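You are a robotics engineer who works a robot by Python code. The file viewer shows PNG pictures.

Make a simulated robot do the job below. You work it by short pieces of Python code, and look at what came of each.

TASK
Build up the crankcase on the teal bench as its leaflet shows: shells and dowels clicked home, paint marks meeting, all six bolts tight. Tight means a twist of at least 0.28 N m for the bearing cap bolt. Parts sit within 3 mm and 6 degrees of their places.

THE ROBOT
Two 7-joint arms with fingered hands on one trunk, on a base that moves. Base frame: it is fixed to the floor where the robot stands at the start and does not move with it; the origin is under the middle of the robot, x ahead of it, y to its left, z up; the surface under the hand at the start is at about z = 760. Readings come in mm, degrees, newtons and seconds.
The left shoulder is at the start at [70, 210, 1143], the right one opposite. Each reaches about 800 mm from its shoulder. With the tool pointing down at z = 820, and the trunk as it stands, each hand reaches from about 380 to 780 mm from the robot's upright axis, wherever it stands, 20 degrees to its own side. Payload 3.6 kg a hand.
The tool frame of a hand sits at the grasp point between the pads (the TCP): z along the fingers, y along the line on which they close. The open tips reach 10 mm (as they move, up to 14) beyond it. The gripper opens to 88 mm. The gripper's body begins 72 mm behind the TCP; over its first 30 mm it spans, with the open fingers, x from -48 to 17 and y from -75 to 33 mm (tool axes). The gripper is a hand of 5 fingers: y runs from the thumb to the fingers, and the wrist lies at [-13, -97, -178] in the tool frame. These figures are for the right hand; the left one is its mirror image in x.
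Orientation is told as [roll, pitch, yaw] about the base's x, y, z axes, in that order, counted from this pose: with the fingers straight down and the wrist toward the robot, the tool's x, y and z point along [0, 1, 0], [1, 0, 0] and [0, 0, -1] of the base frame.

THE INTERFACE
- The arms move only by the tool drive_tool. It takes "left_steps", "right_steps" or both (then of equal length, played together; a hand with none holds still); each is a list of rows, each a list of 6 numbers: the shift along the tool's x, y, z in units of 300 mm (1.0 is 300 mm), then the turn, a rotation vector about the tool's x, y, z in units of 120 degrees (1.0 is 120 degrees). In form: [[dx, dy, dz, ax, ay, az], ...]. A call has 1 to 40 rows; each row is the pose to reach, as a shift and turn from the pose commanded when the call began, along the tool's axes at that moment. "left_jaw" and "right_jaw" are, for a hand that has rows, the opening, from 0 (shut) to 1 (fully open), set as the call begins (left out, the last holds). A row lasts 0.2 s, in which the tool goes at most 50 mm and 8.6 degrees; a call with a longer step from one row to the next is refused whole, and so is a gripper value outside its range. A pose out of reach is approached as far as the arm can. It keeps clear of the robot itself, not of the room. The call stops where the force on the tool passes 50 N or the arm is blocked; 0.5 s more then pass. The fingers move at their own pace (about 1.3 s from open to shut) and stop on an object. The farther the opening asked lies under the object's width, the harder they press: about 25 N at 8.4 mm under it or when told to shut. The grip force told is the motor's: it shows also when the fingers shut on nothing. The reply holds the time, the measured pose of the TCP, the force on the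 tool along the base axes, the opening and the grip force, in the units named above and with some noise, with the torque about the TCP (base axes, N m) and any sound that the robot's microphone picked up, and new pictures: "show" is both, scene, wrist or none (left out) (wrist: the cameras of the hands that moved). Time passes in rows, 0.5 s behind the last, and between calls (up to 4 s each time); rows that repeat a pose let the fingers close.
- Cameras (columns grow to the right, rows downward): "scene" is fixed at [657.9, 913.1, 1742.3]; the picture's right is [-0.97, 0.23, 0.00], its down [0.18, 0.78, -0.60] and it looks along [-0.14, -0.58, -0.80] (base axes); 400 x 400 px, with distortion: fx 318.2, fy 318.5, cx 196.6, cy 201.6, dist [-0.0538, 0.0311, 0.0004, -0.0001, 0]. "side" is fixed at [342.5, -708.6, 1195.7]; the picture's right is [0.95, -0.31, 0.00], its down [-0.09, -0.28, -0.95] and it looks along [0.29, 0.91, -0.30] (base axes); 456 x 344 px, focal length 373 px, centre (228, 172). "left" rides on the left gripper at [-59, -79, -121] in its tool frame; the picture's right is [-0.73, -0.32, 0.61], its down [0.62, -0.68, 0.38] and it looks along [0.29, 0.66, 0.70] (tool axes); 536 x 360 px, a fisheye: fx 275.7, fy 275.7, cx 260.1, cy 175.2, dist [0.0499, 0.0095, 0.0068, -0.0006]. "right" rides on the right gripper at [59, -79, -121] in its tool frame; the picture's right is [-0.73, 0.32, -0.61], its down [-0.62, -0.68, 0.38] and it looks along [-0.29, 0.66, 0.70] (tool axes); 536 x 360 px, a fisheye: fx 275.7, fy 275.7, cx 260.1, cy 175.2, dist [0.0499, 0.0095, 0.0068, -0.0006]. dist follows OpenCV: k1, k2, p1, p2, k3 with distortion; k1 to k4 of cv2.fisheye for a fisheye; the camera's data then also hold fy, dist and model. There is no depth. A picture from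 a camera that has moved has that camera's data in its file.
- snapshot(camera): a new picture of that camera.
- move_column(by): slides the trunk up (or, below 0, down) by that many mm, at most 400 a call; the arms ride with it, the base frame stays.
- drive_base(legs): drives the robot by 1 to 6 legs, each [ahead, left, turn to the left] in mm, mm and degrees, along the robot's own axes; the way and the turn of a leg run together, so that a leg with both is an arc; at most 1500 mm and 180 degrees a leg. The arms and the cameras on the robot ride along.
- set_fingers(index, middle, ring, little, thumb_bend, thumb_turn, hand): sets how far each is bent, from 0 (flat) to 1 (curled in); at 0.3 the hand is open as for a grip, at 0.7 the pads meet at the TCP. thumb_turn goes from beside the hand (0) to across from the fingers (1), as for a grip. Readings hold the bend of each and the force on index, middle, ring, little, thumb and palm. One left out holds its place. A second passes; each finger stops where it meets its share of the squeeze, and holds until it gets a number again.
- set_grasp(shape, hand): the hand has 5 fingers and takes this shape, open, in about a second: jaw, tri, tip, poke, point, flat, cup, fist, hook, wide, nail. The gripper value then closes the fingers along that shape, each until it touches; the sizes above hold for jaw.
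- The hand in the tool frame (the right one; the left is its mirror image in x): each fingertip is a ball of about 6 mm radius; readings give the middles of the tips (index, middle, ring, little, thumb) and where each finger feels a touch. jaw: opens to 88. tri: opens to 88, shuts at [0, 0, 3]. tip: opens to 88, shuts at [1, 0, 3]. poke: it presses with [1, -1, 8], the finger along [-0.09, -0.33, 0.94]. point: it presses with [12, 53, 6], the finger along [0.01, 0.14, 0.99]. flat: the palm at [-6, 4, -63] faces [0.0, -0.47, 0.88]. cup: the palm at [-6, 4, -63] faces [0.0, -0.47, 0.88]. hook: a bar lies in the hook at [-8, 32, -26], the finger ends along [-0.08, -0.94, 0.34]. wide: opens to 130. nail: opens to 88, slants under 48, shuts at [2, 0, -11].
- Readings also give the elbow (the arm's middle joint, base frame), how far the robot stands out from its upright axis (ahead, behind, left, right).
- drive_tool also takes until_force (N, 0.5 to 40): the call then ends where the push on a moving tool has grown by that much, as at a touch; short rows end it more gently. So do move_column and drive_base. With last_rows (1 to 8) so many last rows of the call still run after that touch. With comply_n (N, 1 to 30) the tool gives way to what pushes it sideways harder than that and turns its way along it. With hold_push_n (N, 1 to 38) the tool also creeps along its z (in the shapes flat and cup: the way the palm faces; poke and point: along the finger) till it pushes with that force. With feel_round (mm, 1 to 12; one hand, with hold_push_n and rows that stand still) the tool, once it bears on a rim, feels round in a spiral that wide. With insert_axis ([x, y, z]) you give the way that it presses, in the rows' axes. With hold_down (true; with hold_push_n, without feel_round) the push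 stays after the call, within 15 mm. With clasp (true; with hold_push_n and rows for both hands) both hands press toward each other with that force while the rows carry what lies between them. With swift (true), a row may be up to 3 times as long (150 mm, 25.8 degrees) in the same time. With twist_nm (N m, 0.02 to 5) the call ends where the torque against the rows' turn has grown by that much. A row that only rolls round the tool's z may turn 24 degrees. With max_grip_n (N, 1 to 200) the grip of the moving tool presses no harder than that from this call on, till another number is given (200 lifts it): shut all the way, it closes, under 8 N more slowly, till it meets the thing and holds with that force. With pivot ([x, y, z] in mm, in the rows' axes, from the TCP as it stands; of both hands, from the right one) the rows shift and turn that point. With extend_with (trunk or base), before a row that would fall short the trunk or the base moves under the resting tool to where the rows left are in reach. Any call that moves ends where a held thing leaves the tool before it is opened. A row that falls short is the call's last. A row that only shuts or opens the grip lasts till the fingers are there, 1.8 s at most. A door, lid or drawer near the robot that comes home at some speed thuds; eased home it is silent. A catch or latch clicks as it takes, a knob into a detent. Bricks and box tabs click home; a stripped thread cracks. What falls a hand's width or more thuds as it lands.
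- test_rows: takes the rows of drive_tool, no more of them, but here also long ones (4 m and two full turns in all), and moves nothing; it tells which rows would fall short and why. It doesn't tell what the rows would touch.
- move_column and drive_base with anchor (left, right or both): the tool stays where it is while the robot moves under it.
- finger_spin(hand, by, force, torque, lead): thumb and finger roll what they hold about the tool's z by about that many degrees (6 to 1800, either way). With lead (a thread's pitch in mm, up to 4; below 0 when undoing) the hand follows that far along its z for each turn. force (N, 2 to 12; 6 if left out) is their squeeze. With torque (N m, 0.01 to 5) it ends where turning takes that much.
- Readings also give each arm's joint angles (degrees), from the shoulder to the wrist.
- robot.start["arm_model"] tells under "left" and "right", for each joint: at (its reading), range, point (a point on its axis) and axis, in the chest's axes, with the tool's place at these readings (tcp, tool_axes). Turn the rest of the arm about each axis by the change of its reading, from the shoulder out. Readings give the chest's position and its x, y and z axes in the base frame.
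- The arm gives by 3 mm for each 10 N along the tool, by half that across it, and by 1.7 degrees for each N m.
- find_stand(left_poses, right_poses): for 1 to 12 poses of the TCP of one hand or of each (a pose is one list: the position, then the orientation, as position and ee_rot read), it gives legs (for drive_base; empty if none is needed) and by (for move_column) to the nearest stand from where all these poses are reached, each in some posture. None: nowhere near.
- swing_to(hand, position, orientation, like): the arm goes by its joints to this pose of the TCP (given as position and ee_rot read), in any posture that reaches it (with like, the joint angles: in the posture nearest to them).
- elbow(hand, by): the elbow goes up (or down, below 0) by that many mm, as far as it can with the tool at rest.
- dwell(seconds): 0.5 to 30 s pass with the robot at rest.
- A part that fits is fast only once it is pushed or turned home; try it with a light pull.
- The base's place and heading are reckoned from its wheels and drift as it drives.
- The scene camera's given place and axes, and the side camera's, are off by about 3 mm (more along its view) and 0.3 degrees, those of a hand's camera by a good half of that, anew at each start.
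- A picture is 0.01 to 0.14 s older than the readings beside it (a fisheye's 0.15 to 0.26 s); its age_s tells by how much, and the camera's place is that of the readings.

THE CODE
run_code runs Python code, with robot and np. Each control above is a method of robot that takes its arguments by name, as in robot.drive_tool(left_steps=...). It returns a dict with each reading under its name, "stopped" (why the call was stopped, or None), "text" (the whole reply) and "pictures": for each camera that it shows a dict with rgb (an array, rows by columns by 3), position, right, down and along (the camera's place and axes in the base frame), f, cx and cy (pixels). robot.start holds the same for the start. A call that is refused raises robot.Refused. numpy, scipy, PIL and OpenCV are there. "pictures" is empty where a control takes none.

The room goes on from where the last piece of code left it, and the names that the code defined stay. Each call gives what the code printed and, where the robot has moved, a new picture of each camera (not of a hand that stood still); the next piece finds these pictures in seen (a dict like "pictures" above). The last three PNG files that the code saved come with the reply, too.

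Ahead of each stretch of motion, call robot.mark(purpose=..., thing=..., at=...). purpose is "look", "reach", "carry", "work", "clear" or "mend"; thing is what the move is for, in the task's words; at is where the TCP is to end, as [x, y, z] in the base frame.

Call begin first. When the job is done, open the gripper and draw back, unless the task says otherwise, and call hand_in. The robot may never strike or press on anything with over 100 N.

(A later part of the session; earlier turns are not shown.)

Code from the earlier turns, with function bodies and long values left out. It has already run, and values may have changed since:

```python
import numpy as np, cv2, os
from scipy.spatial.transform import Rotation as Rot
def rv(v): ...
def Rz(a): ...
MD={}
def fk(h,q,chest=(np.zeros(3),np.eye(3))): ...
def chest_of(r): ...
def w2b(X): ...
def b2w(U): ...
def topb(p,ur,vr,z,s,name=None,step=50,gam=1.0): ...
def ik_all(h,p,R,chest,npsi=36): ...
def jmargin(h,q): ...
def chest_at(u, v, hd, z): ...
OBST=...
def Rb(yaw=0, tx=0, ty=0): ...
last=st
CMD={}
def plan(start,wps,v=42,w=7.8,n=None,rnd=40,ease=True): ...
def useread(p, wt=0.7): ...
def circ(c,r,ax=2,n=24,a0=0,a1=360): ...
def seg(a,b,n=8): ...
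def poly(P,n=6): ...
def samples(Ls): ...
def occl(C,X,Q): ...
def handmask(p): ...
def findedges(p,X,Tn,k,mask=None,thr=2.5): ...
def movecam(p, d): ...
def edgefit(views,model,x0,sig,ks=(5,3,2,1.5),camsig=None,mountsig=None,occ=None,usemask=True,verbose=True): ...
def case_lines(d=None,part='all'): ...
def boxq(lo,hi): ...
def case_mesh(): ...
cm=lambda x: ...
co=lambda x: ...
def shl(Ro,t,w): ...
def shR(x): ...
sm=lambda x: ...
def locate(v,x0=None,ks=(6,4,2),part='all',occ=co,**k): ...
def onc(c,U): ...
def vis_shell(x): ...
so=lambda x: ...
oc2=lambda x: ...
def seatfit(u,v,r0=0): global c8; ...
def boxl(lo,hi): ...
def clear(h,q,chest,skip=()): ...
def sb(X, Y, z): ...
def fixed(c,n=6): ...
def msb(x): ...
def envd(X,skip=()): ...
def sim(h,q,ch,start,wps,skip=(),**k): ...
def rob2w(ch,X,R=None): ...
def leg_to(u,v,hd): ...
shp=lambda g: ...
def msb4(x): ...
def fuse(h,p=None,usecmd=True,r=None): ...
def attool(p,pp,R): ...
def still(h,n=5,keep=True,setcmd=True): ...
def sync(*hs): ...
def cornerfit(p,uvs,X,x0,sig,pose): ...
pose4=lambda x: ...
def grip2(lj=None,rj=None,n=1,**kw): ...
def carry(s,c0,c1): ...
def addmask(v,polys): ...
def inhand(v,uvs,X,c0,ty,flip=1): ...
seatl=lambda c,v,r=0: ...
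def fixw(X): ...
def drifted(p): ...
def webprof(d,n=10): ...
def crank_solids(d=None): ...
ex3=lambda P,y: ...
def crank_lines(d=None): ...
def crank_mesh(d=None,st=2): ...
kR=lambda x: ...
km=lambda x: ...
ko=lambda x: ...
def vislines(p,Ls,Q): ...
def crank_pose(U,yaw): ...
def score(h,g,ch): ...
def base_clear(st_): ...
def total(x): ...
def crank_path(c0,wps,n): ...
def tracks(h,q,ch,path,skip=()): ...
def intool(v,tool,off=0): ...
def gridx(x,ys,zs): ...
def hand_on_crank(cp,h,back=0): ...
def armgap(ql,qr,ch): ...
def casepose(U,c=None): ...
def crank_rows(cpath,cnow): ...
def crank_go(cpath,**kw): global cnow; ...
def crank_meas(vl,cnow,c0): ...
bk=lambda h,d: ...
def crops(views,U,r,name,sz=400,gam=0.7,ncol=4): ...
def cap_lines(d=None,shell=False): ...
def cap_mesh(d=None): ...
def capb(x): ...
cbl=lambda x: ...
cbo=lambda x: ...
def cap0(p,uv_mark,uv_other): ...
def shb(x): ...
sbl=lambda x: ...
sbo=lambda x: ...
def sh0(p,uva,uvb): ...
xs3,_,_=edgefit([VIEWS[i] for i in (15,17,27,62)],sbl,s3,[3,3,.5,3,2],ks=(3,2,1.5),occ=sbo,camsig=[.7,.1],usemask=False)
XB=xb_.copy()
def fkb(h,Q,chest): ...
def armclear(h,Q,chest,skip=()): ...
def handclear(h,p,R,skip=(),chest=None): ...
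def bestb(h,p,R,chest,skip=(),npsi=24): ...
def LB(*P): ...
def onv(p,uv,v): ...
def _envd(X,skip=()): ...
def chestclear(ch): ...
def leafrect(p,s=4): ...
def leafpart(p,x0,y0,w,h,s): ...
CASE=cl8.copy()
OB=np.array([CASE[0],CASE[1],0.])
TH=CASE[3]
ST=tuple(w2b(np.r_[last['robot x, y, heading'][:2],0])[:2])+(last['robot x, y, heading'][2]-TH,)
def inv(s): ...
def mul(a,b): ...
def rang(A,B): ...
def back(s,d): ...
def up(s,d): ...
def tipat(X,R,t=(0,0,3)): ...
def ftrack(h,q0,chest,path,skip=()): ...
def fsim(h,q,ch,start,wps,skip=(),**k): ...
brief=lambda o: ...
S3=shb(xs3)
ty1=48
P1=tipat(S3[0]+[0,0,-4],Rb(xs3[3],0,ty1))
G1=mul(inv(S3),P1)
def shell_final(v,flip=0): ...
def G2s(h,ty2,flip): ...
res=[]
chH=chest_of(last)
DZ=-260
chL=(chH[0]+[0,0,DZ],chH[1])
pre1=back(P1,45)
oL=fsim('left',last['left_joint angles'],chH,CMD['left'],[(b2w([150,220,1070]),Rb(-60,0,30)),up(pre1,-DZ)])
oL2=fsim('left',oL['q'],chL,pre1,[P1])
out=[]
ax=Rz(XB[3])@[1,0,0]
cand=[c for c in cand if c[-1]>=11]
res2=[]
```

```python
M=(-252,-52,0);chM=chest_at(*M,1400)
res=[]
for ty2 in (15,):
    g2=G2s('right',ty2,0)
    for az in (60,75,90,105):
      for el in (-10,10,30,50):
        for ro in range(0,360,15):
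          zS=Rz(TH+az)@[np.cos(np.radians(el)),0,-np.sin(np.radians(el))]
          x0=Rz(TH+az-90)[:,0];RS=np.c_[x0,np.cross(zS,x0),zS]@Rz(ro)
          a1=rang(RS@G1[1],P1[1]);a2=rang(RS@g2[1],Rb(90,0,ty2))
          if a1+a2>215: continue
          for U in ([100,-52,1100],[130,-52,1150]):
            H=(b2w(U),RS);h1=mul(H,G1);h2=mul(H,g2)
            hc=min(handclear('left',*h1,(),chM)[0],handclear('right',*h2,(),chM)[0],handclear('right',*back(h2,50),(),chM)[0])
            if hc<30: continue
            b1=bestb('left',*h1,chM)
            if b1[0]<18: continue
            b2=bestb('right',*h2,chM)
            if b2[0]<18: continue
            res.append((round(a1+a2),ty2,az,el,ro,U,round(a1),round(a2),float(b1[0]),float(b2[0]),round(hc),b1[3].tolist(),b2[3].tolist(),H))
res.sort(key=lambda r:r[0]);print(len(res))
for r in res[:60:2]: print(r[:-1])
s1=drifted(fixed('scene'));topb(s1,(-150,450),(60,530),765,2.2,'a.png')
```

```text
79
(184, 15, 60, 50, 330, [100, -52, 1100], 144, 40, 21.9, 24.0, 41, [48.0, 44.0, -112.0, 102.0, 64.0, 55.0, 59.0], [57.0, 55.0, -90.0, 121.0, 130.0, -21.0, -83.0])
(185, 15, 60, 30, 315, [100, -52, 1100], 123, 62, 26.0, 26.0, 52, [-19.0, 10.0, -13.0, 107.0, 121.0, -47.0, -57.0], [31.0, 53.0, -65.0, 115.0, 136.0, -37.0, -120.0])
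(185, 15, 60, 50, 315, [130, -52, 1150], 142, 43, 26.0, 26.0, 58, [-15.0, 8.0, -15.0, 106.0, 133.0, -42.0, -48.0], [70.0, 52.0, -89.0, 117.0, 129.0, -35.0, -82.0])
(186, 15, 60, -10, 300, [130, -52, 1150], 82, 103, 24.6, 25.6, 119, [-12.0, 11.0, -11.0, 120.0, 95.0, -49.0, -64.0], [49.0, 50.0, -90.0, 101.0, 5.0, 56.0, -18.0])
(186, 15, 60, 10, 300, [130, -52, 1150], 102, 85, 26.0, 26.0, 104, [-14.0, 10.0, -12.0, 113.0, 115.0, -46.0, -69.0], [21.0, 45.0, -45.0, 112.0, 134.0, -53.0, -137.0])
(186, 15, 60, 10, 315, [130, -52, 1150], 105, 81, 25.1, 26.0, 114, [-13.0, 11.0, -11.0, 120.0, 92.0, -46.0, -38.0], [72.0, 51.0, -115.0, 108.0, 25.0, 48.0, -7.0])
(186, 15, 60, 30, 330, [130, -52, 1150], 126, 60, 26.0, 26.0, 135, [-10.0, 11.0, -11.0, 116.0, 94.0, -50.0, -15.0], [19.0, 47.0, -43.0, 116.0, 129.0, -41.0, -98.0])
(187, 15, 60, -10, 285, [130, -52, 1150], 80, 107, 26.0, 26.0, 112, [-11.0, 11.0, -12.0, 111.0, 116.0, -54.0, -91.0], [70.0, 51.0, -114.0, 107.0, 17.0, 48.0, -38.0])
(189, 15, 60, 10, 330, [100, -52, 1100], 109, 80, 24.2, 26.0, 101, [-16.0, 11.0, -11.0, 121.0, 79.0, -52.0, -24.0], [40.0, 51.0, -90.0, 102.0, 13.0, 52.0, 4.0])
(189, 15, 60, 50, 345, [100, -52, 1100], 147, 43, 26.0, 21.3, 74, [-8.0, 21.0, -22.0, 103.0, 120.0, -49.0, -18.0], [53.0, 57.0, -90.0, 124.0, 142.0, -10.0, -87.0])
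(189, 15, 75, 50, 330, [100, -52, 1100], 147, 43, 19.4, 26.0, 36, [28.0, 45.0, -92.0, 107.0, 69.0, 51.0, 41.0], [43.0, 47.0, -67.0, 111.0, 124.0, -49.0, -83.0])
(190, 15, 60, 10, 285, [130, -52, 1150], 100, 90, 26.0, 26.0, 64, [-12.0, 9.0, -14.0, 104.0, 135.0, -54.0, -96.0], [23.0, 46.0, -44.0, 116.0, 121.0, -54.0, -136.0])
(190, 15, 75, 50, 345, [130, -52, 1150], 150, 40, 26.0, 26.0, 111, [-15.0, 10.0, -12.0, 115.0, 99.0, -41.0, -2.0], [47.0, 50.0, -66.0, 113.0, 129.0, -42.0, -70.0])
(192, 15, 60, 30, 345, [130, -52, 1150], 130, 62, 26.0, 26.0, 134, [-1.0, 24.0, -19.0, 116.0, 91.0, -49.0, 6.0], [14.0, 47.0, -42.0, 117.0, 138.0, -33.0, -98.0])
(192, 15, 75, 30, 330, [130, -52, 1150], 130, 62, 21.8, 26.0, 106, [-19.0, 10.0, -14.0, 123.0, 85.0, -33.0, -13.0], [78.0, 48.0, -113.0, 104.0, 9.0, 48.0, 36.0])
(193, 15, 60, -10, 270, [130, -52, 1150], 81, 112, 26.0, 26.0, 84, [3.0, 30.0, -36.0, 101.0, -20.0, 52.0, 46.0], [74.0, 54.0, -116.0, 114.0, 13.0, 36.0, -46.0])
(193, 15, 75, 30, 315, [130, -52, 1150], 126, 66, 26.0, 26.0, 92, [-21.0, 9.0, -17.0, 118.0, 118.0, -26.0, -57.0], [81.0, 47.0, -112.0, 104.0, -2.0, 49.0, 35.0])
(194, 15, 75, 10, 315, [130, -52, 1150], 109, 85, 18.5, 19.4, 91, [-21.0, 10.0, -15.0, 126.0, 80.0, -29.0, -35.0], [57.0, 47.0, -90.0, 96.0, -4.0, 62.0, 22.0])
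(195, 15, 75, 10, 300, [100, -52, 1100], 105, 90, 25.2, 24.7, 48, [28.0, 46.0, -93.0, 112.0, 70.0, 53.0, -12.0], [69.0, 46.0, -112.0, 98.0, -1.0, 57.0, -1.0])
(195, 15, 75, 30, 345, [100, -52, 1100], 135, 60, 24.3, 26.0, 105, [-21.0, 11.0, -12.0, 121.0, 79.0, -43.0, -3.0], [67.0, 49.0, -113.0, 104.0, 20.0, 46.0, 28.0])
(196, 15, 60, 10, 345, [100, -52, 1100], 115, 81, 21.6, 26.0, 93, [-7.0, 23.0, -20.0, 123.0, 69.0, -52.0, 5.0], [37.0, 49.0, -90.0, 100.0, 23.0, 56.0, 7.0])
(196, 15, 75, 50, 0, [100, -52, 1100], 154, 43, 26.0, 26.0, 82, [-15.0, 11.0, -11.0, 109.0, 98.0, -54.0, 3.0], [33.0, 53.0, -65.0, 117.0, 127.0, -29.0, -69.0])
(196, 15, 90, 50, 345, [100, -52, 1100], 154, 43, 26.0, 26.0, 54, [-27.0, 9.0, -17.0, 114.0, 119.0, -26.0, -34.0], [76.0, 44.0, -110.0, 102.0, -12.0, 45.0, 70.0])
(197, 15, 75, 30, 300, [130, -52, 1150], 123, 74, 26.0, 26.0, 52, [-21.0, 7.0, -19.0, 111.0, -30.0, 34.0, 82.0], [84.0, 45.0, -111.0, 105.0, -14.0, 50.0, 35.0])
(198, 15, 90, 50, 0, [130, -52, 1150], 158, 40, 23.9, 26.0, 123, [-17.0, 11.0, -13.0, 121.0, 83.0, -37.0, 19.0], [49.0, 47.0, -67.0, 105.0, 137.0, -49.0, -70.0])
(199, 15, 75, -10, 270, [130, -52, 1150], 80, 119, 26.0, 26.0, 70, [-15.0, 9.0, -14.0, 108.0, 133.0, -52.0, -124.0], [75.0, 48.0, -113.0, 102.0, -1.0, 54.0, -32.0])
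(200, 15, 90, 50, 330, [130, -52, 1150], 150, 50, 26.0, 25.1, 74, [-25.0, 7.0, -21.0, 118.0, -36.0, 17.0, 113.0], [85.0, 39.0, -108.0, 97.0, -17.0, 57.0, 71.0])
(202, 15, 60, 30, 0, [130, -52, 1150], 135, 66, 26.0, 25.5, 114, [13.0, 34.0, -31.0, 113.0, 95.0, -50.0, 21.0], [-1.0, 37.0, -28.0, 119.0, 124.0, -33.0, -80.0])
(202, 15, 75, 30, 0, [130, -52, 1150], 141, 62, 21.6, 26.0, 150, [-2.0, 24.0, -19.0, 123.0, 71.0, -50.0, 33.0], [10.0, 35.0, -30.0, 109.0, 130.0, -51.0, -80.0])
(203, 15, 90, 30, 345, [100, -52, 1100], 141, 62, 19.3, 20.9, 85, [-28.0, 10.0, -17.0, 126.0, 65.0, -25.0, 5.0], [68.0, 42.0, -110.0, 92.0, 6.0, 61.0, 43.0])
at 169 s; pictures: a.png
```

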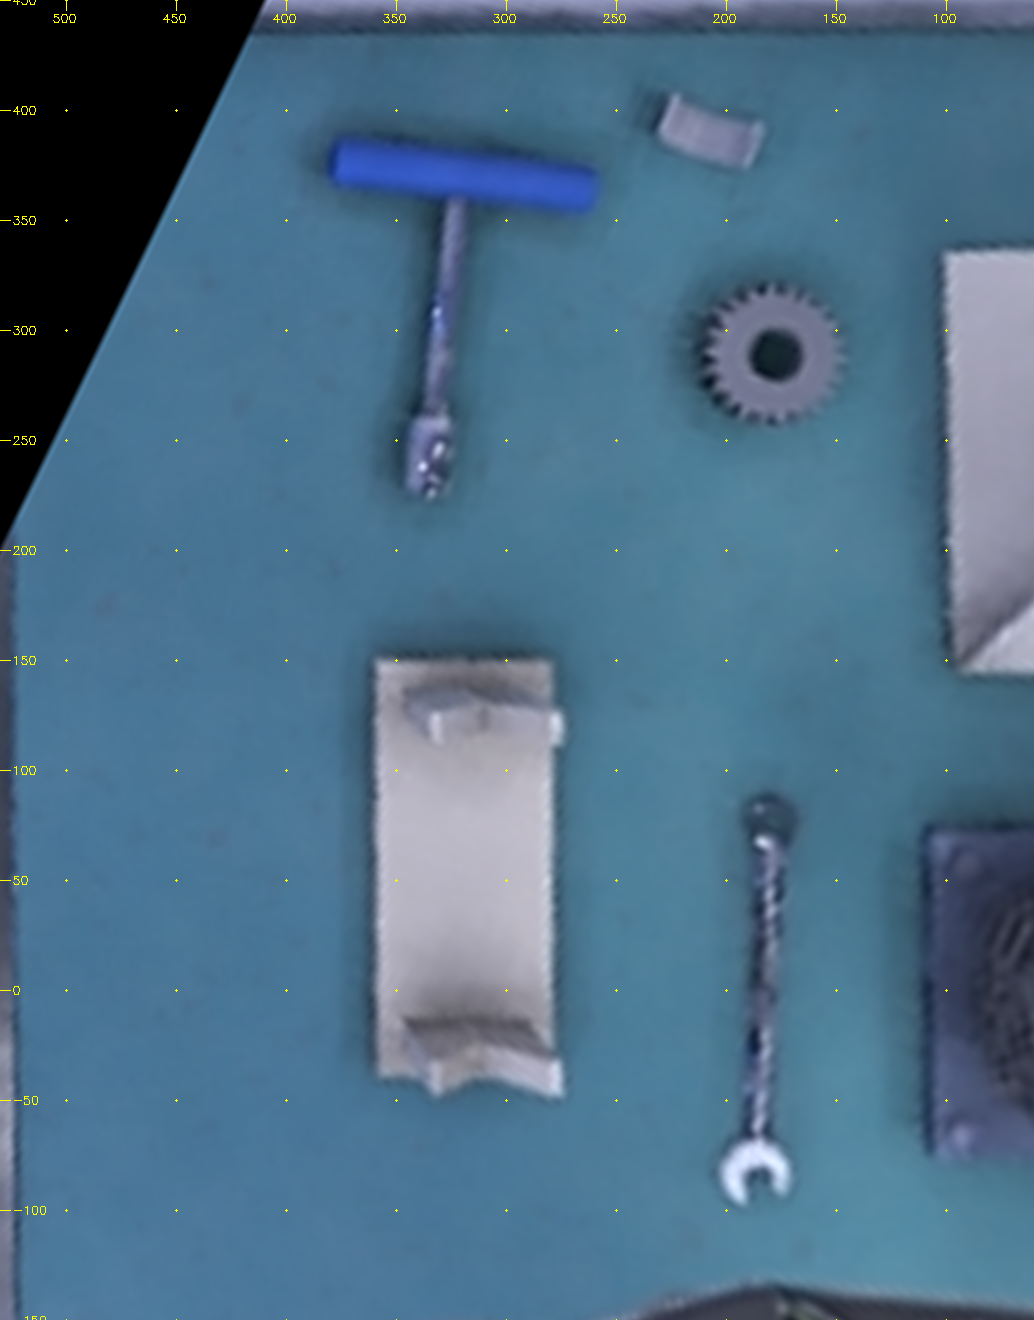

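```python
OBST.pop('crank');OBST['cradle']=([-40,280,760],[152,362,775]);OBST['post1']=([120,288,760],[140,352,832]);OBST['post2']=([-32,288,760],[-10,352,832])
OBST['gear']=([264,156,760],[326,218,781]);OBST['twr']=([225,262,760],[390,385,785])
def Hpose(ch,az=60,el=30,ro=330,U=(382,0,-250),mir=False):
    zS=Rz(az)@[np.cos(np.radians(el)),0,-np.sin(np.radians(el))];x0=Rz(az-90)[:,0];RS=np.c_[x0,np.cross(zS,x0),zS]@Rz(ro)
    if mir: Mi=np.diag([1.,-1,1]);RS=Mi@RS@Mi;U=Mi@U
    return ch[0]+ch[1]@np.array(U,float),ch[1]@RS
B=(-225,110,-30);chB=chest_at(*B,1190);chW=chest_of(last)
g2R=G2s('right',15,0)
CB=capb(XB)
PB=tipat(b2w([XB[0],XB[1],780]-30*ax),Rb(XB[3]-90+8,12,58));GB=mul(inv(CB),PB)
E0=(PB[0]+b2w([-15,250,90])-OB,PB[1]);E1=(PB[0]+b2w([-8,110,25])-OB,PB[1]);E2=(PB[0]+b2w([-14,45,14])-OB,PB[1])
for E in (E0,E1,E2,PB): print(w2b(E[0]).round(),handclear('left',*E),w2b(E[0]+E[1]@[13,-97,-178]).round())
L0=carry(E0,chB,chW);print('L0',w2b(L0[0]).round())
oa=fsim('left',last['left_joint angles'],chW,CMD['left'],[up(CMD['left'],30),L0]);print(brief(oa))
ob=fsim('left',oa['q'],chB,E0,[E1,E2,PB],v=15);print(brief(ob))
XB2=np.array([195,205,760,-35.]);PB2=mul(capb(XB2),GB)
oc=fsim('left',ob['q'],chB,PB,[up(PB,8),up(E2,0),E1,(b2w([300,190,850]),PB[1]),up(PB2,60),PB2],v=20);print(brief(oc),w2b(PB2[0]).round(),handclear('left',*PB2))
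od=fsim('left',oc['q'],chB,PB2,[back(PB2,50),up(back(PB2,50),50),up(back(P1,50),20),P1]);print(brief(od))
RW=back(mul(Hpose(chW),g2R),140);print(w2b(RW[0]).round(),w2b(carry(RW,chW,chB)[0]).round(),handclear('right',*carry(RW,chW,chB)))
oe=fsim('right',last['right_joint angles'],chW,CMD['right'],[up(CMD['right'],40),RW]);print(brief(oe),armclear('right',oe['Q'][-1:],chB))
print(min(armgap(q,oe['q'],chB) for o in (ob,oc,od) for q in o['Q']),base_clear(B),chestclear(chB))
```

```text
[364. 163. 872.] (np.float64(39.82521661054926), 'wall') [359. 325. 995.]
[371.  23. 807.] (np.float64(12.14364131796152), 'sup1') [366. 185. 930.]
[365. -42. 796.] (np.float64(4.356446416840999), 'sup1') [360. 120. 919.]
[379. -87. 782.] (np.float64(23.875364419011134), 'bench') [374.  75. 905.]
L0 [ 183.  492. 1081.]
{'q': [78.0, 77.0, -113.0, 88.0, -16.0, 46.0, -8.0], 'jm': 7.0, 'c': 103.0, 'hc': 71.0, 'err': 1.1, 'n': 22.0}
{'q': [67.0, 33.0, -108.0, 57.0, -7.0, 33.0, -7.0], 'jm': 34.0, 'c': 18.0, 'hc': -1.0, 'err': 0.6, 'n': 20.0}
{'q': [68.0, 84.0, -147.0, 124.0, 97.0, 39.0, -126.0], 'jm': 0.0, 'c': 18.0, 'hc': -5.0, 'err': 0.8, 'n': 26.0} [168. 223. 781.] (np.float64(-5.226427780446265), 'post1')
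{'q': [61.0, 75.0, -111.0, 87.0, 35.0, 22.0, -26.0], 'jm': 0.0, 'c': 54.0, 'hc': -3.0, 'err': 0.3, 'n': 11.0}
[  49.   24. 1244.] [  12. -172. 1035.] (np.float64(107.95919552018773), 'crk2')
{'q': [20.0, 77.0, -38.0, 126.0, 164.0, -45.0, -115.0], 'jm': 0.0, 'c': 190.0, 'hc': 67.0, 'err': 0.8, 'n': 15.0} [185.62858117]
380.4221001835422 87.9519052838329 57.53333871773118
at 169 s; pictures: none, as the robot has not moved
```

```python
bv=lambda d:Rz(TH)@np.array(d,float)
best_=[]
for dy,tx,ty in ((8,12,58),(10,10,55),(10,12,50),(10,15,50),(8,15,55),(12,10,55),(5,20,55),(10,10,62)):
    PB=tipat(b2w([XB[0],XB[1],780]-30*ax),Rb(XB[3]-90+dy,tx,ty));row=[]
    for dv,dz in ((0,0),(15,15),(30,28),(60,30),(100,30),(160,35)):
        c=max((round(handclear('left',PB[0]+bv([du,dv,dz]),PB[1],('gear','twr'))[0]),du) for du in range(-10,21,2));row.append(c)
    print((dy,tx,ty),row)
```

```text
(8, 12, 58) [(24, 0), (25, 0), (24, 0), (18, 6), (20, 4), (35, -10)]
(10, 10, 55) [(25, 0), (27, -2), (25, 0), (19, 6), (21, 4), (35, -10)]
(10, 12, 50) [(28, -2), (30, -4), (28, -2), (20, 6), (21, 4), (36, -10)]
(10, 15, 50) [(26, 6), (31, 0), (29, 2), (22, 10), (24, 8), (40, -8)]
(8, 15, 55) [(24, 6), (28, 2), (26, 4), (20, 10), (22, 8), (40, -10)]
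(12, 10, 55) [(27, 4), (29, 2), (27, 4), (21, 10), (23, 8), (41, -10)]
(5, 20, 55) [(21, 10), (28, 4), (27, 4), (20, 12), (22, 10), (42, -10)]
(10, 10, 62) [(18, 10), (25, 4), (24, 4), (19, 10), (21, 8), (39, -10)]
at 169 s; pictures: none, as the robot has not moved
```

```python
PB=tipat(b2w([XB[0],XB[1],776]-24*ax),Rb(XB[3]-90+10,12,50));print(handclear('left',*PB))
XBg=XB.copy();XBg[3]+=8;XBg[:2]=(XB[:3]-24*ax+24*(Rz(XBg[3])@[1,0,0]))[:2]
GB=mul(inv(capb(XBg)),PB)
Ed=lambda du,dv,dz:(PB[0]+bv([du,dv,dz]),PB[1])
E0=Ed(-15,250,80);ENT=[Ed(0,160,42),Ed(5,100,36),Ed(6,60,34),Ed(0,28,28),PB]
OUT=[Ed(0,3,10),Ed(5,55,22),Ed(5,100,26),Ed(0,170,34)]
for B in ((-225,110,-30),(-250,130,-35),(-260,155,-45),(-225,130,-38)):
  for z in (1150,1190):
    chB=chest_at(*B,z);L0=carry(E0,chB,chW)
    oa=fsim('left',last['left_joint angles'],chW,CMD['left'],[up(CMD['left'],30),L0])
    ob=fsim('left',oa['q'],chB,E0,ENT,v=15,skip=('gear','twr'));print(B,z,round(chestclear(chB)),round(base_clear(B)),oa['jm'],brief(ob))
    o=[]
    for U in ([215,205],[195,190],[215,240]):
        for yw in (-80,-60,-40,-20,0):
            PB2=mul(capb(np.r_[U,760,yw]),GB)
            oc=fsim('left',ob['q'],chB,PB,OUT+[(b2w([300,180,830]),PB[1]),up(PB2,45),PB2],v=30,skip=('gear','twr'))
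            if oc['jm']>8 and oc['hc']>12: o.append((U,yw,oc['jm'],oc['c'],oc['hc']))
    print('    ',o)
```

```text
(np.float64(23.596979886001748), 'wall')
(-225, 110, -30) 1150 34 88 0 {'q': [76.0, 34.0, -114.0, 65.0, 161.0, -29.0, -164.0], 'jm': 3.0, 'c': 9.0, 'hc': 18.0, 'err': 0.6, 'n': 20.0}
     []
(-225, 110, -30) 1190 58 88 0 {'q': [80.0, 25.0, -135.0, 57.0, 20.0, 31.0, -10.0], 'jm': 2.0, 'c': -14.0, 'hc': 18.0, 'err': 0.7, 'n': 20.0}
     []
(-250, 130, -35) 1150 44 90 0 {'q': [76.0, 36.0, -113.0, 60.0, 164.0, -32.0, -165.0], 'jm': 0.0, 'c': 4.0, 'hc': 18.0, 'err': 1.1, 'n': 20.0}
     []
(-250, 130, -35) 1190 73 90 0 {'q': [77.0, 28.0, -131.0, 50.0, 16.0, 34.0, -6.0], 'jm': 5.0, 'c': -18.0, 'hc': 18.0, 'err': 0.7, 'n': 20.0}
     []
(-260, 155, -45) 1150 50 60 0 {'q': [74.0, 48.0, -111.0, 65.0, 164.0, -29.0, -165.0], 'jm': 0.0, 'c': 7.0, 'hc': 18.0, 'err': 0.8, 'n': 20.0}
     []
(-260, 155, -45) 1190 81 60 0 {'q': [47.0, 43.0, -64.0, 56.0, 121.0, -40.0, -150.0], 'jm': 0.0, 'c': 7.0, 'hc': 18.0, 'err': 1.1, 'n': 20.0}
     []
(-225, 130, -38) 1150 34 70 0 {'q': [77.0, 44.0, -115.0, 72.0, 164.0, -24.0, -165.0], 'jm': 0.0, 'c': 14.0, 'hc': 18.0, 'err': 1.0, 'n': 20.0}
     []
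(-225, 130, -38) 1190 58 70 0 {'q': [66.0, 41.0, -104.0, 64.0, 156.0, -27.0, -164.0], 'jm': 0.0, 'c': 11.0, 'hc': 18.0, 'err': 0.7, 'n': 20.0}
     []
at 169 s; pictures: none, as the robot has not moved
```

```python
rs=[]
for B,z in (((-225,110,-30),1190),((-225,130,-38),1190),((-260,155,-45),1190),((-225,110,-30),1150),((-200,120,-30),1190),((-215,130,-40),1210)):
    chB=chest_at(*B,z)
    Q=ik_all('left',*E0,chB,36);Q=Q[(Q[:,5]>0)&(jmargin('left',Q)>10)]
    for q in Q:
        ob=fsim('left',q,chB,E0,ENT,v=25,skip=('gear','twr'))
        if ob['c']>14 and ob['jm']>8: rs.append((B,z,q.round(),ob));print(B,z,round(chestclear(chB)),q.round(),brief(ob))
```

```text
(-225, 110, -30) 1150 34 [ 25.  75. -40.  94. -54.  54.  29.] {'q': [47.0, 32.0, -56.0, 65.0, -81.0, 49.0, 43.0], 'jm': 27.0, 'c': 16.0, 'hc': 19.0, 'err': 0.9, 'n': 13.0}
(-225, 110, -30) 1150 34 [ 52.  79. -73.  94. -43.  48.  23.] {'q': [59.0, 36.0, -81.0, 65.0, -59.0, 38.0, 38.0], 'jm': 33.0, 'c': 16.0, 'hc': 19.0, 'err': 0.8, 'n': 13.0}
(-200, 120, -30) 1190 49 [ 17.  72. -37.  96. -57.  49.  28.] {'q': [42.0, 28.0, -54.0, 64.0, -85.0, 46.0, 42.0], 'jm': 32.0, 'c': 15.0, 'hc': 19.0, 'err': 0.9, 'n': 13.0}
(-200, 120, -30) 1190 49 [ 38.  77. -65.  96. -46.  43.  22.] {'q': [52.0, 32.0, -75.0, 64.0, -67.0, 37.0, 38.0], 'jm': 39.0, 'c': 18.0, 'hc': 19.0, 'err': 1.0, 'n': 13.0}
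at 169 s; pictures: none, as the robot has not moved
```

```python
rs=[]
for dy,tx,ty in ((10,12,55),(10,10,60),(8,12,60)):
  PB=tipat(b2w([XB[0],XB[1],777]-25*ax),Rb(XB[3]-90+dy,tx,ty))
  d0=5 if ty==60 else 1
  E0=Ed(-10,230,60);ENT=[Ed(d0,160,36),Ed(d0+5,100,30),Ed(d0+6,60,28),Ed(d0,28,22),PB]
  for B,z in (((-225,110,-30),1170),((-225,140,-38),1170),((-200,130,-30),1190),((-250,150,-40),1140),((-200,130,-36),1200)):
    chB=chest_at(*B,z)
    Q=ik_all('left',*E0,chB,24);Q=Q[(Q[:,5]>0)&(jmargin('left',Q)>10)]
    for q in Q:
        ob=fsim('left',q,chB,E0,ENT,v=30,skip=('gear','twr'))
        if ob['c']>18 and ob['jm']>8: print((dy,tx,ty),B,z,round(chestclear(chB)),round(base_clear(B)),q.round(),brief(ob))
```

```text
(10, 12, 55) (-225, 110, -30) 1170 43 88 [ 37.  72. -60.  88. -43.  47.  14.] {'q': [51.0, 34.0, -70.0, 62.0, -61.0, 39.0, 28.0], 'jm': 35.0, 'c': 19.0, 'hc': 22.0, 'err': 0.4, 'n': 10.0}
(10, 12, 55) (-225, 140, -38) 1170 50 63 [ -5.  69. -12.  93. -57.  50.  23.] {'q': [34.0, 34.0, -39.0, 68.0, -85.0, 48.0, 37.0], 'jm': 30.0, 'c': 21.0, 'hc': 22.0, 'err': 0.2, 'n': 10.0}
(10, 12, 55) (-225, 140, -38) 1170 50 63 [ 11.  78. -38.  93. -39.  42.  13.] {'q': [41.0, 39.0, -55.0, 68.0, -72.0, 40.0, 35.0], 'jm': 39.0, 'c': 21.0, 'hc': 22.0, 'err': 0.2, 'n': 10.0}
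(10, 12, 55) (-225, 140, -38) 1170 50 63 [  74.   82. -111.   93.  -17.   36.   -3.] {'q': [70.0, 42.0, -108.0, 68.0, -11.0, 24.0, 3.0], 'jm': 36.0, 'c': 20.0, 'hc': 22.0, 'err': 0.3, 'n': 10.0}
(10, 12, 55) (-200, 130, -30) 1190 52 63 [ 13.  62. -30.  92. -63.  51.  25.] {'q': [38.0, 26.0, -47.0, 63.0, -85.0, 46.0, 34.0], 'jm': 30.0, 'c': 20.0, 'hc': 22.0, 'err': 0.8, 'n': 10.0}
(10, 12, 55) (-200, 130, -30) 1190 52 63 [ 31.  70. -57.  92. -47.  42.  16.] {'q': [48.0, 31.0, -69.0, 63.0, -66.0, 36.0, 31.0], 'jm': 40.0, 'c': 21.0, 'hc': 22.0, 'err': 0.5, 'n': 10.0}
(10, 12, 55) (-200, 130, -30) 1190 52 63 [ 63.  73. -99.  92. -26.  35.   2.] {'q': [64.0, 32.0, -100.0, 63.0, -27.0, 26.0, 11.0], 'jm': 45.0, 'c': 21.0, 'hc': 22.0, 'err': 0.3, 'n': 10.0}
(10, 12, 55) (-250, 150, -40) 1140 39 67 [ -5.  61.   2.  91. -68.  62.  31.] {'q': [35.0, 32.0, -29.0, 66.0, -92.0, 56.0, 39.0], 'jm': 19.0, 'c': 19.0, 'hc': 22.0, 'err': 0.9, 'n': 10.0}
(10, 12, 55) (-250, 150, -40) 1140 39 67 [ -3.  71. -10.  91. -55.  52.  25.] {'q': [38.0, 36.0, -38.0, 66.0, -84.0, 51.0, 39.0], 'jm': 28.0, 'c': 21.0, 'hc': 22.0, 'err': 0.2, 'n': 10.0}
(10, 12, 55) (-250, 150, -40) 1140 39 67 [ 15.  81. -38.  91. -38.  44.  15.] {'q': [44.0, 41.0, -54.0, 66.0, -72.0, 43.0, 37.0], 'jm': 36.0, 'c': 21.0, 'hc': 22.0, 'err': 0.2, 'n': 10.0}
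(10, 12, 55) (-200, 130, -36) 1200 59 50 [ -6.  66. -15.  94. -58.  48.  20.] {'q': [31.0, 32.0, -41.0, 68.0, -86.0, 45.0, 35.0], 'jm': 33.0, 'c': 21.0, 'hc': 22.0, 'err': 0.2, 'n': 10.0}
(10, 12, 55) (-200, 130, -36) 1200 59 50 [  9.  76. -40.  94. -41.  39.  10.] {'q': [39.0, 37.0, -58.0, 68.0, -72.0, 37.0, 32.0], 'jm': 42.0, 'c': 21.0, 'hc': 22.0, 'err': 0.2, 'n': 10.0}
(10, 12, 55) (-200, 130, -36) 1200 59 50 [ 58.  80. -98.  94. -17.  34.  -7.] {'q': [62.0, 41.0, -101.0, 68.0, -20.0, 23.0, 6.0], 'jm': 45.0, 'c': 21.0, 'hc': 22.0, 'err': 0.3, 'n': 10.0}
at 169 s; pictures: none, as the robot has not moved
```

```python
B=(-200,130,-30);ZB=1190;chB=chest_at(*B,ZB)
PB=tipat(b2w([XB[0],XB[1],777]-25*ax),Rb(XB[3]-90+10,12,55));GB=mul(inv(capb(XBg)),PB)
E0=Ed(-10,230,60);ENT=[Ed(1,160,36),Ed(6,100,30),Ed(7,60,28),Ed(1,28,22),PB]
OUT=[Ed(1,3,10),Ed(6,55,20),Ed(6,100,24),Ed(1,170,34)]
qE=np.array([31.,70,-57,92,-47,42,16]);ob=fsim('left',qE,chB,E0,ENT,v=30,skip=('gear','twr'));print(brief(ob))
for U in ([215,205],[200,185],[225,235],[205,170]):
    for yw in (-90,-75,-60,-40,-20,0):
        PB2=mul(capb(np.r_[U,760,yw]),GB)
        oc=fsim('left',ob['q'],chB,PB,OUT+[(b2w([330,170,825]),PB[1]),up(PB2,40),PB2],v=30,skip=('gear','twr'))
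        od=fsim('left',oc['q'],chB,PB2,[up(back(PB2,30),25),up(back(P1,45),30),back(P1,45),P1])
        print(U,yw,brief(oc),'|',od['jm'],od['c'],od['hc'],od['q'])
```

```text
{'q': [48.0, 31.0, -69.0, 63.0, -66.0, 36.0, 30.0], 'jm': 40.0, 'c': 21.0, 'hc': 22.0, 'err': 0.5, 'n': 10.0}
[215, 205] -90 {'q': [10.0, 80.0, -57.0, 98.0, -39.0, 55.0, -20.0], 'jm': 26.0, 'c': 21.0, 'hc': 16.0, 'err': 0.5, 'n': 17.0} | 26 74 10 [ 22.  75. -64.  93.   4.  13.  -5.]
[215, 205] -75 {'q': [3.0, 85.0, -58.0, 106.0, -24.0, 37.0, -26.0], 'jm': 33.0, 'c': 21.0, 'hc': 16.0, 'err': 0.5, 'n': 17.0} | 32 74 10 [ 22.  75. -64.  93.   4.  13.  -5.]
[215, 205] -60 {'q': [-2.0, 87.0, -61.0, 114.0, 4.0, 22.0, -46.0], 'jm': 25.0, 'c': 21.0, 'hc': 5.0, 'err': 0.5, 'n': 17.0} | 24 59 0 [ 20.  75. -62.  93.   2.  13.  -3.]
[215, 205] -40 {'q': [-7.0, 86.0, -62.0, 123.0, 82.0, 19.0, -116.0], 'jm': 16.0, 'c': 21.0, 'hc': -12.0, 'err': 0.6, 'n': 17.0} | 14 45 -7 [ 19.  75. -61.  93.   1.  13.  -2.]
[215, 205] -20 {'q': [-54.0, 48.0, -2.0, 129.0, 2.0, -14.0, -51.0], 'jm': 9.0, 'c': 21.0, 'hc': -4.0, 'err': 0.6, 'n': 17.0} | 4 30 10 [ 16.  74. -56.  93.  -5.  13.   3.]
[215, 205] 0 {'q': [-44.0, 45.0, -18.0, 133.0, -35.0, -38.0, -10.0], 'jm': 6.0, 'c': 5.0, 'hc': 4.0, 'err': 0.5, 'n': 20.0} | 3 10 10 [  8.  72. -46.  93. -20.  14.  16.]
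[200, 185] -90 {'q': [10.0, 79.0, -58.0, 102.0, -42.0, 51.0, -17.0], 'jm': 30.0, 'c': 21.0, 'hc': 16.0, 'err': 0.5, 'n': 17.0} | 30 74 10 [ 22.  75. -64.  93.   4.  13.  -5.]
[200, 185] -75 {'q': [3.0, 84.0, -58.0, 110.0, -28.0, 33.0, -22.0], 'jm': 29.0, 'c': 21.0, 'hc': 15.0, 'err': 0.5, 'n': 17.0} | 28 73 9 [ 22.  75. -64.  93.   4.  13.  -5.]
[200, 185] -60 {'q': [-3.0, 86.0, -60.0, 117.0, 3.0, 17.0, -45.0], 'jm': 22.0, 'c': 21.0, 'hc': 1.0, 'err': 0.5, 'n': 17.0} | 20 48 3 [ 19.  75. -61.  93.   0.  13.  -2.]
[200, 185] -40 {'q': [-30.0, 81.0, -38.0, 125.0, 96.0, 14.0, -134.0], 'jm': 13.0, 'c': 21.0, 'hc': -21.0, 'err': 0.6, 'n': 17.0} | 12 45 -12 [ 14.  74. -54.  93.  -8.  13.   5.]
[200, 185] -20 {'q': [-50.0, 51.0, -11.0, 131.0, -19.0, -19.0, -29.0], 'jm': 7.0, 'c': 21.0, 'hc': 4.0, 'err': 0.5, 'n': 18.0} | 5 35 10 [ 11.  73. -51.  93. -12.  14.   9.]
[200, 185] 0 {'q': [-32.0, 53.0, -36.0, 133.0, -42.0, -50.0, 2.0], 'jm': 5.0, 'c': 8.0, 'hc': 4.0, 'err': 0.6, 'n': 20.0} | 2 10 10 [ -6.  65. -24.  93. -53.  20.  42.]
[225, 235] -90 {'q': [8.0, 82.0, -57.0, 94.0, -36.0, 59.0, -25.0], 'jm': 22.0, 'c': 21.0, 'hc': 16.0, 'err': 0.5, 'n': 17.0} | 22 74 10 [ 22.  75. -64.  93.   4.  13.  -5.]
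[225, 235] -75 {'q': [1.0, 87.0, -58.0, 102.0, -19.0, 42.0, -32.0], 'jm': 37.0, 'c': 21.0, 'hc': 16.0, 'err': 0.5, 'n': 17.0} | 35 74 10 [ 21.  75. -63.  93.   4.  13.  -4.]
[225, 235] -60 {'q': [-1.0, 90.0, -63.0, 110.0, 8.0, 29.0, -50.0], 'jm': 29.0, 'c': 21.0, 'hc': 9.0, 'err': 0.6, 'n': 17.0} | 28 74 3 [ 21.  75. -63.  93.   3.  13.  -4.]
[225, 235] -40 {'q': [2.0, 90.0, -74.0, 119.0, 68.0, 23.0, -101.0], 'jm': 19.0, 'c': 21.0, 'hc': -9.0, 'err': 0.6, 'n': 17.0} | 17 54 -11 [ 23.  75. -65.  93.   6.  13.  -6.]
[225, 235] -20 {'q': [-28.0, 83.0, -46.0, 127.0, 112.0, 34.0, -139.0], 'jm': 12.0, 'c': 21.0, 'hc': -14.0, 'err': 0.5, 'n': 18.0} | 9 51 -4 [ 18.  75. -59.  93.  -2.  13.   0.]
[225, 235] 0 {'q': [-53.0, 32.0, -1.0, 132.0, -16.0, -26.0, -36.0], 'jm': 7.0, 'c': 11.0, 'hc': 1.0, 'err': 0.5, 'n': 20.0} | 4 16 10 [ 16.  74. -57.  93.  -5.  13.   3.]
[205, 170] -90 {'q': [13.0, 77.0, -58.0, 102.0, -44.0, 51.0, -13.0], 'jm': 30.0, 'c': 21.0, 'hc': 16.0, 'err': 0.5, 'n': 17.0} | 30 74 10 [ 22.  75. -64.  93.   4.  13.  -5.]
[205, 170] -75 {'q': [5.0, 81.0, -58.0, 110.0, -33.0, 33.0, -16.0], 'jm': 30.0, 'c': 21.0, 'hc': 16.0, 'err': 0.5, 'n': 17.0} | 28 74 10 [ 21.  75. -63.  93.   4.  13.  -4.]
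[205, 170] -60 {'q': [-3.0, 83.0, -57.0, 117.0, -8.0, 15.0, -35.0], 'jm': 22.0, 'c': 21.0, 'hc': 6.0, 'err': 0.5, 'n': 17.0} | 20 48 10 [ 18.  75. -59.  93.  -2.  13.   1.]
[205, 170] -40 {'q': [-44.0, 68.0, -15.0, 125.0, 14.0, -3.0, -57.0], 'jm': 13.0, 'c': 21.0, 'hc': -26.0, 'err': 0.7, 'n': 17.0} | 1 44 -17 [ 14.  74. -54.  93.  -8.  13.   6.]
[205, 170] -20 {'q': [-41.0, 58.0, -22.0, 131.0, -30.0, -25.0, -13.0], 'jm': 7.0, 'c': 21.0, 'hc': 14.0, 'err': 0.6, 'n': 17.0} | 5 43 10 [  5.  72. -42.  93. -25.  15.  20.]
[205, 170] 0 {'q': [-13.0, 59.0, -57.0, 133.0, -42.0, -59.0, 10.0], 'jm': 5.0, 'c': 21.0, 'hc': 4.0, 'err': 0.6, 'n': 20.0} | 0 47 10 [  30.   76.  -74.   93. -164.  -14.  165.]
at 169 s; pictures: none, as the robot has not moved
```

```python
XB2=np.array([200,195,760,-75.]);PB2=mul(capb(XB2),GB)
chBh=chest_at(*B,1400);qP1=np.array([22.,75,-64,93,4,13,-5])
out=[]
for az in (60,75,90):
  for el in (10,30,45):
    for ro in (300,315,330,345,0):
      for U in ((382,0,-250),(410,0,-220)):
        H=Hpose(chBh,az,el,ro,U);h1=mul(H,G1)
        o1=fsim('left',qP1,chBh,up(P1,210),[(b2w([300,200,1120]),P1[1]),h1])
        if o1['jm']<10 or o1['c']<30: continue
        HM=Hpose(chM,az,el,ro,U);h2=mul(HM,g2R);RW=back(mul(Hpose(chW,az,el,ro,U),g2R),110)
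        o2=fsim('right',last['right_joint angles'],chW,CMD['right'],[up(CMD['right'],30),RW])
        o3=fsim('right',o2['q'],chM,back(h2,110),[h2]);gap=armgap(o1['q'],o3['q'],chM)
        F=mul(shell_final(0),g2R);o4=fsim('right',o3['q'],chM,h2,[back(h2,35),up(F,70),up(F,14)])
        out.append((min(o1['jm'],o2['Q'].shape[0]*9,round(jmargin('right',o2['q'])),o3['jm'],o4['jm']),(az,el,ro,U),round(gap),o1['n'],o2['n'],o4['n'],o1['q'],o1['jm'],o2['jm'],o3['q'],o4['q'],o3['hc']))
out.sort(key=lambda a:-a[0])
for o in out[:14]: print(o)
```

```text
(2, (60, 45, 345, (382, 0, -250)), 48, 23, 17, 10, array([ 10.,  40., -43., 110., 140., -28., -22.]), 13, 5, array([ 57.,  58., -87., 123., 156., -14., -97.]), array([  88.,    3., -145.,  108.,  159.,    6.,  -64.]), 129)
(1, (60, 45, 345, (410, 0, -220)), 55, 23, 17, 10, array([ 16.,  40., -42., 109., 135., -28., -12.]), 13, 5, array([ 64.,  57., -87., 120., 154., -16., -88.]), array([  89.,    2., -146.,  108.,  153.,    7.,  -58.]), 156)
(0, (75, 10, 300, (382, 0, -250)), 48, 18, 12, 15, array([ -0.,  39., -49., 119.,  47.,  23.,   5.]), 13, 0, array([  58.,   48.,  -86.,   99.,  163.,  -60., -160.]), array([  88.,    4., -145.,  108.,  164.,    6.,  -69.]), 126)
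(0, (75, 10, 300, (410, 0, -220)), 49, 18, 12, 15, array([  1.,  36., -43., 120.,  46.,  15.,   9.]), 13, 0, array([  60.,   46.,  -83.,   96.,  163.,  -63., -154.]), array([  88.,    4., -145.,  108.,  163.,    6.,  -69.]), 117)
(0, (75, 10, 315, (382, 0, -250)), 54, 18, 13, 14, array([ -6.,  37., -39., 126., 117.,   3., -56.]), 11, 0, array([  44.,   46.,  -72.,   96.,  163.,  -64., -148.]), array([  88.,    3., -145.,  108.,  163.,    6.,  -68.]), 116)
(0, (75, 10, 315, (410, 0, -220)), 51, 18, 13, 14, array([  6.,  41., -45., 127., 137.,  10., -68.]), 11, 0, array([  48.,   44.,  -70.,   93.,  163.,  -66., -143.]), array([  88.,    3., -145.,  108.,  162.,    6.,  -67.]), 107)
(0, (90, 10, 300, (382, 0, -250)), 58, 18, 11, 16, array([ -6.,  34., -51., 121.,  70.,  32., -30.]), 11, 0, array([  64.,   39.,  -91.,   85.,  164.,  -79., -160.]), array([  88.,    3., -145.,  108.,  163.,    6.,  -69.]), 79)
(0, (90, 10, 300, (410, 0, -220)), 49, 18, 11, 16, array([ -4.,  30., -45., 124.,  79.,  24., -37.]), 11, 0, array([  67.,   37.,  -88.,   81.,  164.,  -81., -156.]), array([  88.,    4., -145.,  108.,  163.,    6.,  -69.]), 70)
(0, (90, 30, 300, (382, 0, -250)), 51, 21, 10, 14, array([ -6.,  28., -52., 112.,  54.,  44.,  -1.]), 13, 0, array([  83.,   37., -107.,   92.,  163.,  -69., -146.]), array([  88.,    4., -145.,  108.,  164.,    6.,  -69.]), 111)
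(0, (90, 30, 300, (410, 0, -220)), 53, 21, 11, 14, array([ -4.,  26., -47., 115.,  58.,  37.,  -4.]), 13, 0, array([  84.,   36., -103.,   87.,  163.,  -74., -142.]), array([  88.,    4., -145.,  108.,  163.,    6.,  -69.]), 102)
(0, (90, 30, 315, (382, 0, -250)), 55, 21, 11, 13, array([ -9.,  31., -47., 121.,  72.,  29.,  -7.]), 13, 0, array([  72.,   40.,  -96.,   91.,  163.,  -70., -134.]), array([  88.,    3., -145.,  108.,  163.,    6.,  -68.]), 100)
(0, (90, 30, 315, (410, 0, -220)), 53, 21, 11, 13, array([-10.,  25., -38., 123.,  80.,  18., -16.]), 13, 0, array([  73.,   38.,  -93.,   86.,  163.,  -74., -129.]), array([  88.,    3., -145.,  108.,  162.,    6.,  -67.]), 91)
(0, (90, 30, 330, (382, 0, -250)), 55, 21, 13, 12, array([-12.,  31., -38., 127., 117.,  13., -42.]), 11, 0, array([  62.,   42.,  -87.,   91.,  163.,  -68., -122.]), array([  88.,    3., -145.,  108.,  161.,    6.,  -66.]), 97)
(0, (90, 30, 330, (410, 0, -220)), 52, 21, 13, 12, array([ -2.,  34., -42., 129., 134.,  20., -52.]), 11, 0, array([  64.,   40.,  -83.,   87.,  163.,  -71., -117.]), array([  88.,    3., -145.,  108.,  159.,    6.,  -64.]), 88)
at 169 s; pictures: none, as the robot has not moved
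```

```python
def fam(h,s,ch,jm=8,n=24,skip=()):
    Q=ik_all(h,*s,ch,n)
    if not len(Q): print('   none');return Q
    Q=Q[jmargin(h,Q)>jm];c=armclear(h,Q,ch,skip) if len(Q) else [];Q=Q[np.array(c)>10] if len(Q) else Q
    if len(Q):
        P=fkb(h,Q,ch)[2]
        for q,p in zip(Q,P): print('   ',q.round().astype(int),'elbow',((p[3]-ch[0])@ch[1]).round())
    return Q
for v in (-75,75):
  for ty2 in (0,15):
    print('place',v,ty2);fam('right',up(mul(shell_final(v),G2s('right',ty2,0)),14),chM)
for a in ((60,30,330),(75,30,330),(90,0,300),(90,0,270),(75,10,330)):
    print('H',a);fam('right',mul(Hpose(chM,*a,(400,0,-230)),g2R),chM)
```

```text
place -75 0
    [  72   34 -129  123   24  -28   33] elbow [ 317. -363. -100.]
    [  58   40 -113  123   37  -35   10] elbow [ 275. -390. -142.]
    [ 41  43 -94 123  43 -43  -6] elbow [ 226. -401. -183.]
    [ 24  42 -74 123  45 -53 -19] elbow [ 174. -396. -222.]
    [  9  37 -57 123  44 -62 -31] elbow [ 122. -376. -255.]
    [ -3  29 -43 123  42 -71 -41] elbow [  73. -340. -280.]
    [  24   42  -74  123 -135   53  161] elbow [ 174. -396. -222.]
    [   9   37  -57  123 -136   62  149] elbow [ 122. -376. -255.]
    [  -3   29  -43  123 -138   71  139] elbow [  73. -340. -280.]
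place -75 15
    [  73   33 -127  115   74  -20   -4] elbow [ 322. -357.  -93.]
    [  60   39 -111  115   73  -32  -12] elbow [ 285. -382. -136.]
    [ 44  41 -92 115  71 -44 -19] elbow [ 242. -391. -179.]
    [ 28  40 -73 115  67 -56 -25] elbow [ 196. -385. -220.]
    [ 14  34 -56 115  62 -68 -31] elbow [ 150. -364. -255.]
    [  44   41  -92  115 -109   44  161] elbow [ 242. -391. -179.]
    [  28   40  -73  115 -113   56  155] elbow [ 196. -385. -220.]
    [  14   34  -56  115 -118   68  149] elbow [ 150. -364. -255.]
place 75 0
    [  83   -6 -137  107   15  -27   76] elbow [ 366. -160.  -56.]
    [  74    2 -128  107   28  -31   52] elbow [ 359. -199.  -99.]
    [  65    8 -117  107   34  -38   33] elbow [ 339. -230. -144.]
    [  53   13 -106  107   37  -45   18] elbow [ 308. -252. -188.]
    [ 41  15 -94 107  37 -52   5] elbow [ 268. -262. -228.]
    [ 29  14 -81 107  35 -59  -7] elbow [ 221. -260. -263.]
    [ 18  11 -70 107  32 -66 -18] elbow [ 170. -245. -288.]
    [  7   6 -59 107  27 -72 -30] elbow [ 120. -220. -303.]
    [  74    2 -128  107 -152   31 -128] elbow [ 359. -199.  -99.]
    [  65    8 -117  107 -146   38 -147] elbow [ 339. -230. -144.]
    [  53   13 -106  107 -143   45 -162] elbow [ 308. -252. -188.]
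    [  18   11  -70  107 -148   66  162] elbow [ 170. -245. -288.]
    [   7    6  -59  107 -153   72  150] elbow [ 120. -220. -303.]
place 75 15
    [  83   -5 -137   99   49   -7   51] elbow [ 367. -167.  -55.]
    [  75    3 -127   99   68  -17   21] elbow [ 360. -203.  -94.]
    [  66    9 -116   99   69  -28   10] elbow [ 342. -232. -137.]
    [  55   13 -104   99   66  -39    2] elbow [ 314. -250. -180.]
    [ 44  14 -91  99  62 -49  -5] elbow [ 278. -258. -220.]
    [ 32  13 -79  99  57 -59 -13] elbow [ 236. -253. -254.]
    [ 22  10 -66  99  50 -69 -20] elbow [ 192. -237. -281.]
    [  83   -5 -137   99 -131    7 -129] elbow [ 367. -167.  -55.]
    [  75    3 -127   99 -112   17 -159] elbow [ 360. -203.  -94.]
    [  22   10  -66   99 -130   69  160] elbow [ 192. -237. -281.]
H (60, 30, 330)
    [  82   54 -116  115 -152  -32 -160] elbow [ 267. -443.  -41.]
    [  40   54  -64  115  150  -33 -111] elbow [ 207. -443. -148.]
    [ 24  46 -44 115 130 -41 -95] elbow [ 179. -419. -198.]
    [ 14  36 -29 115 115 -52 -85] elbow [ 155. -382. -241.]
    [  9  25 -17 115 105 -64 -80] elbow [ 138. -333. -274.]
    [  97   46 -136  115   49   40    3] elbow [ 295. -419.    9.]
    [  82   54 -116  115   28   32   20] elbow [ 267. -443.  -41.]
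    [ 61  56 -90 115  -1  29  45] elbow [ 237. -451.  -94.]
    [ 40  54 -64 115 -30  33  69] elbow [ 207. -443. -148.]
    [ 24  46 -44 115 -50  41  85] elbow [ 179. -419. -198.]
    [ 14  36 -29 115 -65  52  95] elbow [ 155. -382. -241.]
    [  9  25 -17 115 -75  64 100] elbow [ 138. -333. -274.]
H (75, 30, 330)
    [  95   41 -132  102 -152  -53 -156] elbow [ 313. -398.    2.]
    [  47   47  -67  102  152  -53 -111] elbow [ 242. -419. -145.]
    [  34   41  -48  102  137  -60 -100] elbow [ 220. -398. -192.]
    [ 25  33 -33 102 124 -69 -91] elbow [ 201. -364. -232.]
    [  95   41 -132  102   28   53   24] elbow [ 313. -398.    2.]
    [  81   47 -112  102   10   49   39] elbow [ 290. -419.  -44.]
    [ 64  50 -90 102  -9  49  54] elbow [ 266. -427.  -95.]
    [ 47  47 -67 102 -28  53  69] elbow [ 242. -419. -145.]
    [ 34  41 -48 102 -43  60  80] elbow [ 220. -398. -192.]
    [ 25  33 -33 102 -56  69  89] elbow [ 201. -364. -232.]
H (90, 0, 300)
   none
H (90, 0, 270)
    [  93   35 -127   90    2   70  -24] elbow [ 333. -368.   -3.]
    [  81   40 -109   90  -12   71  -13] elbow [ 316. -387.  -47.]
H (75, 10, 330)
    [  29   39  -50   93  156  -68 -128] elbow [ 209. -385. -211.]
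    [  84   39 -130   93   35   72    6] elbow [ 318. -385.  -46.]
    [  71   44 -111   93   21   67   16] elbow [ 291. -405.  -86.]
    [ 57  46 -90  93   6  64  28] elbow [ 263. -412. -129.]
    [ 42  44 -69  93  -9  64  41] elbow [ 235. -405. -171.]
    [ 29  39 -50  93 -24  68  52] elbow [ 209. -385. -211.]
at 169 s; pictures: none, as the robot has not moved
```

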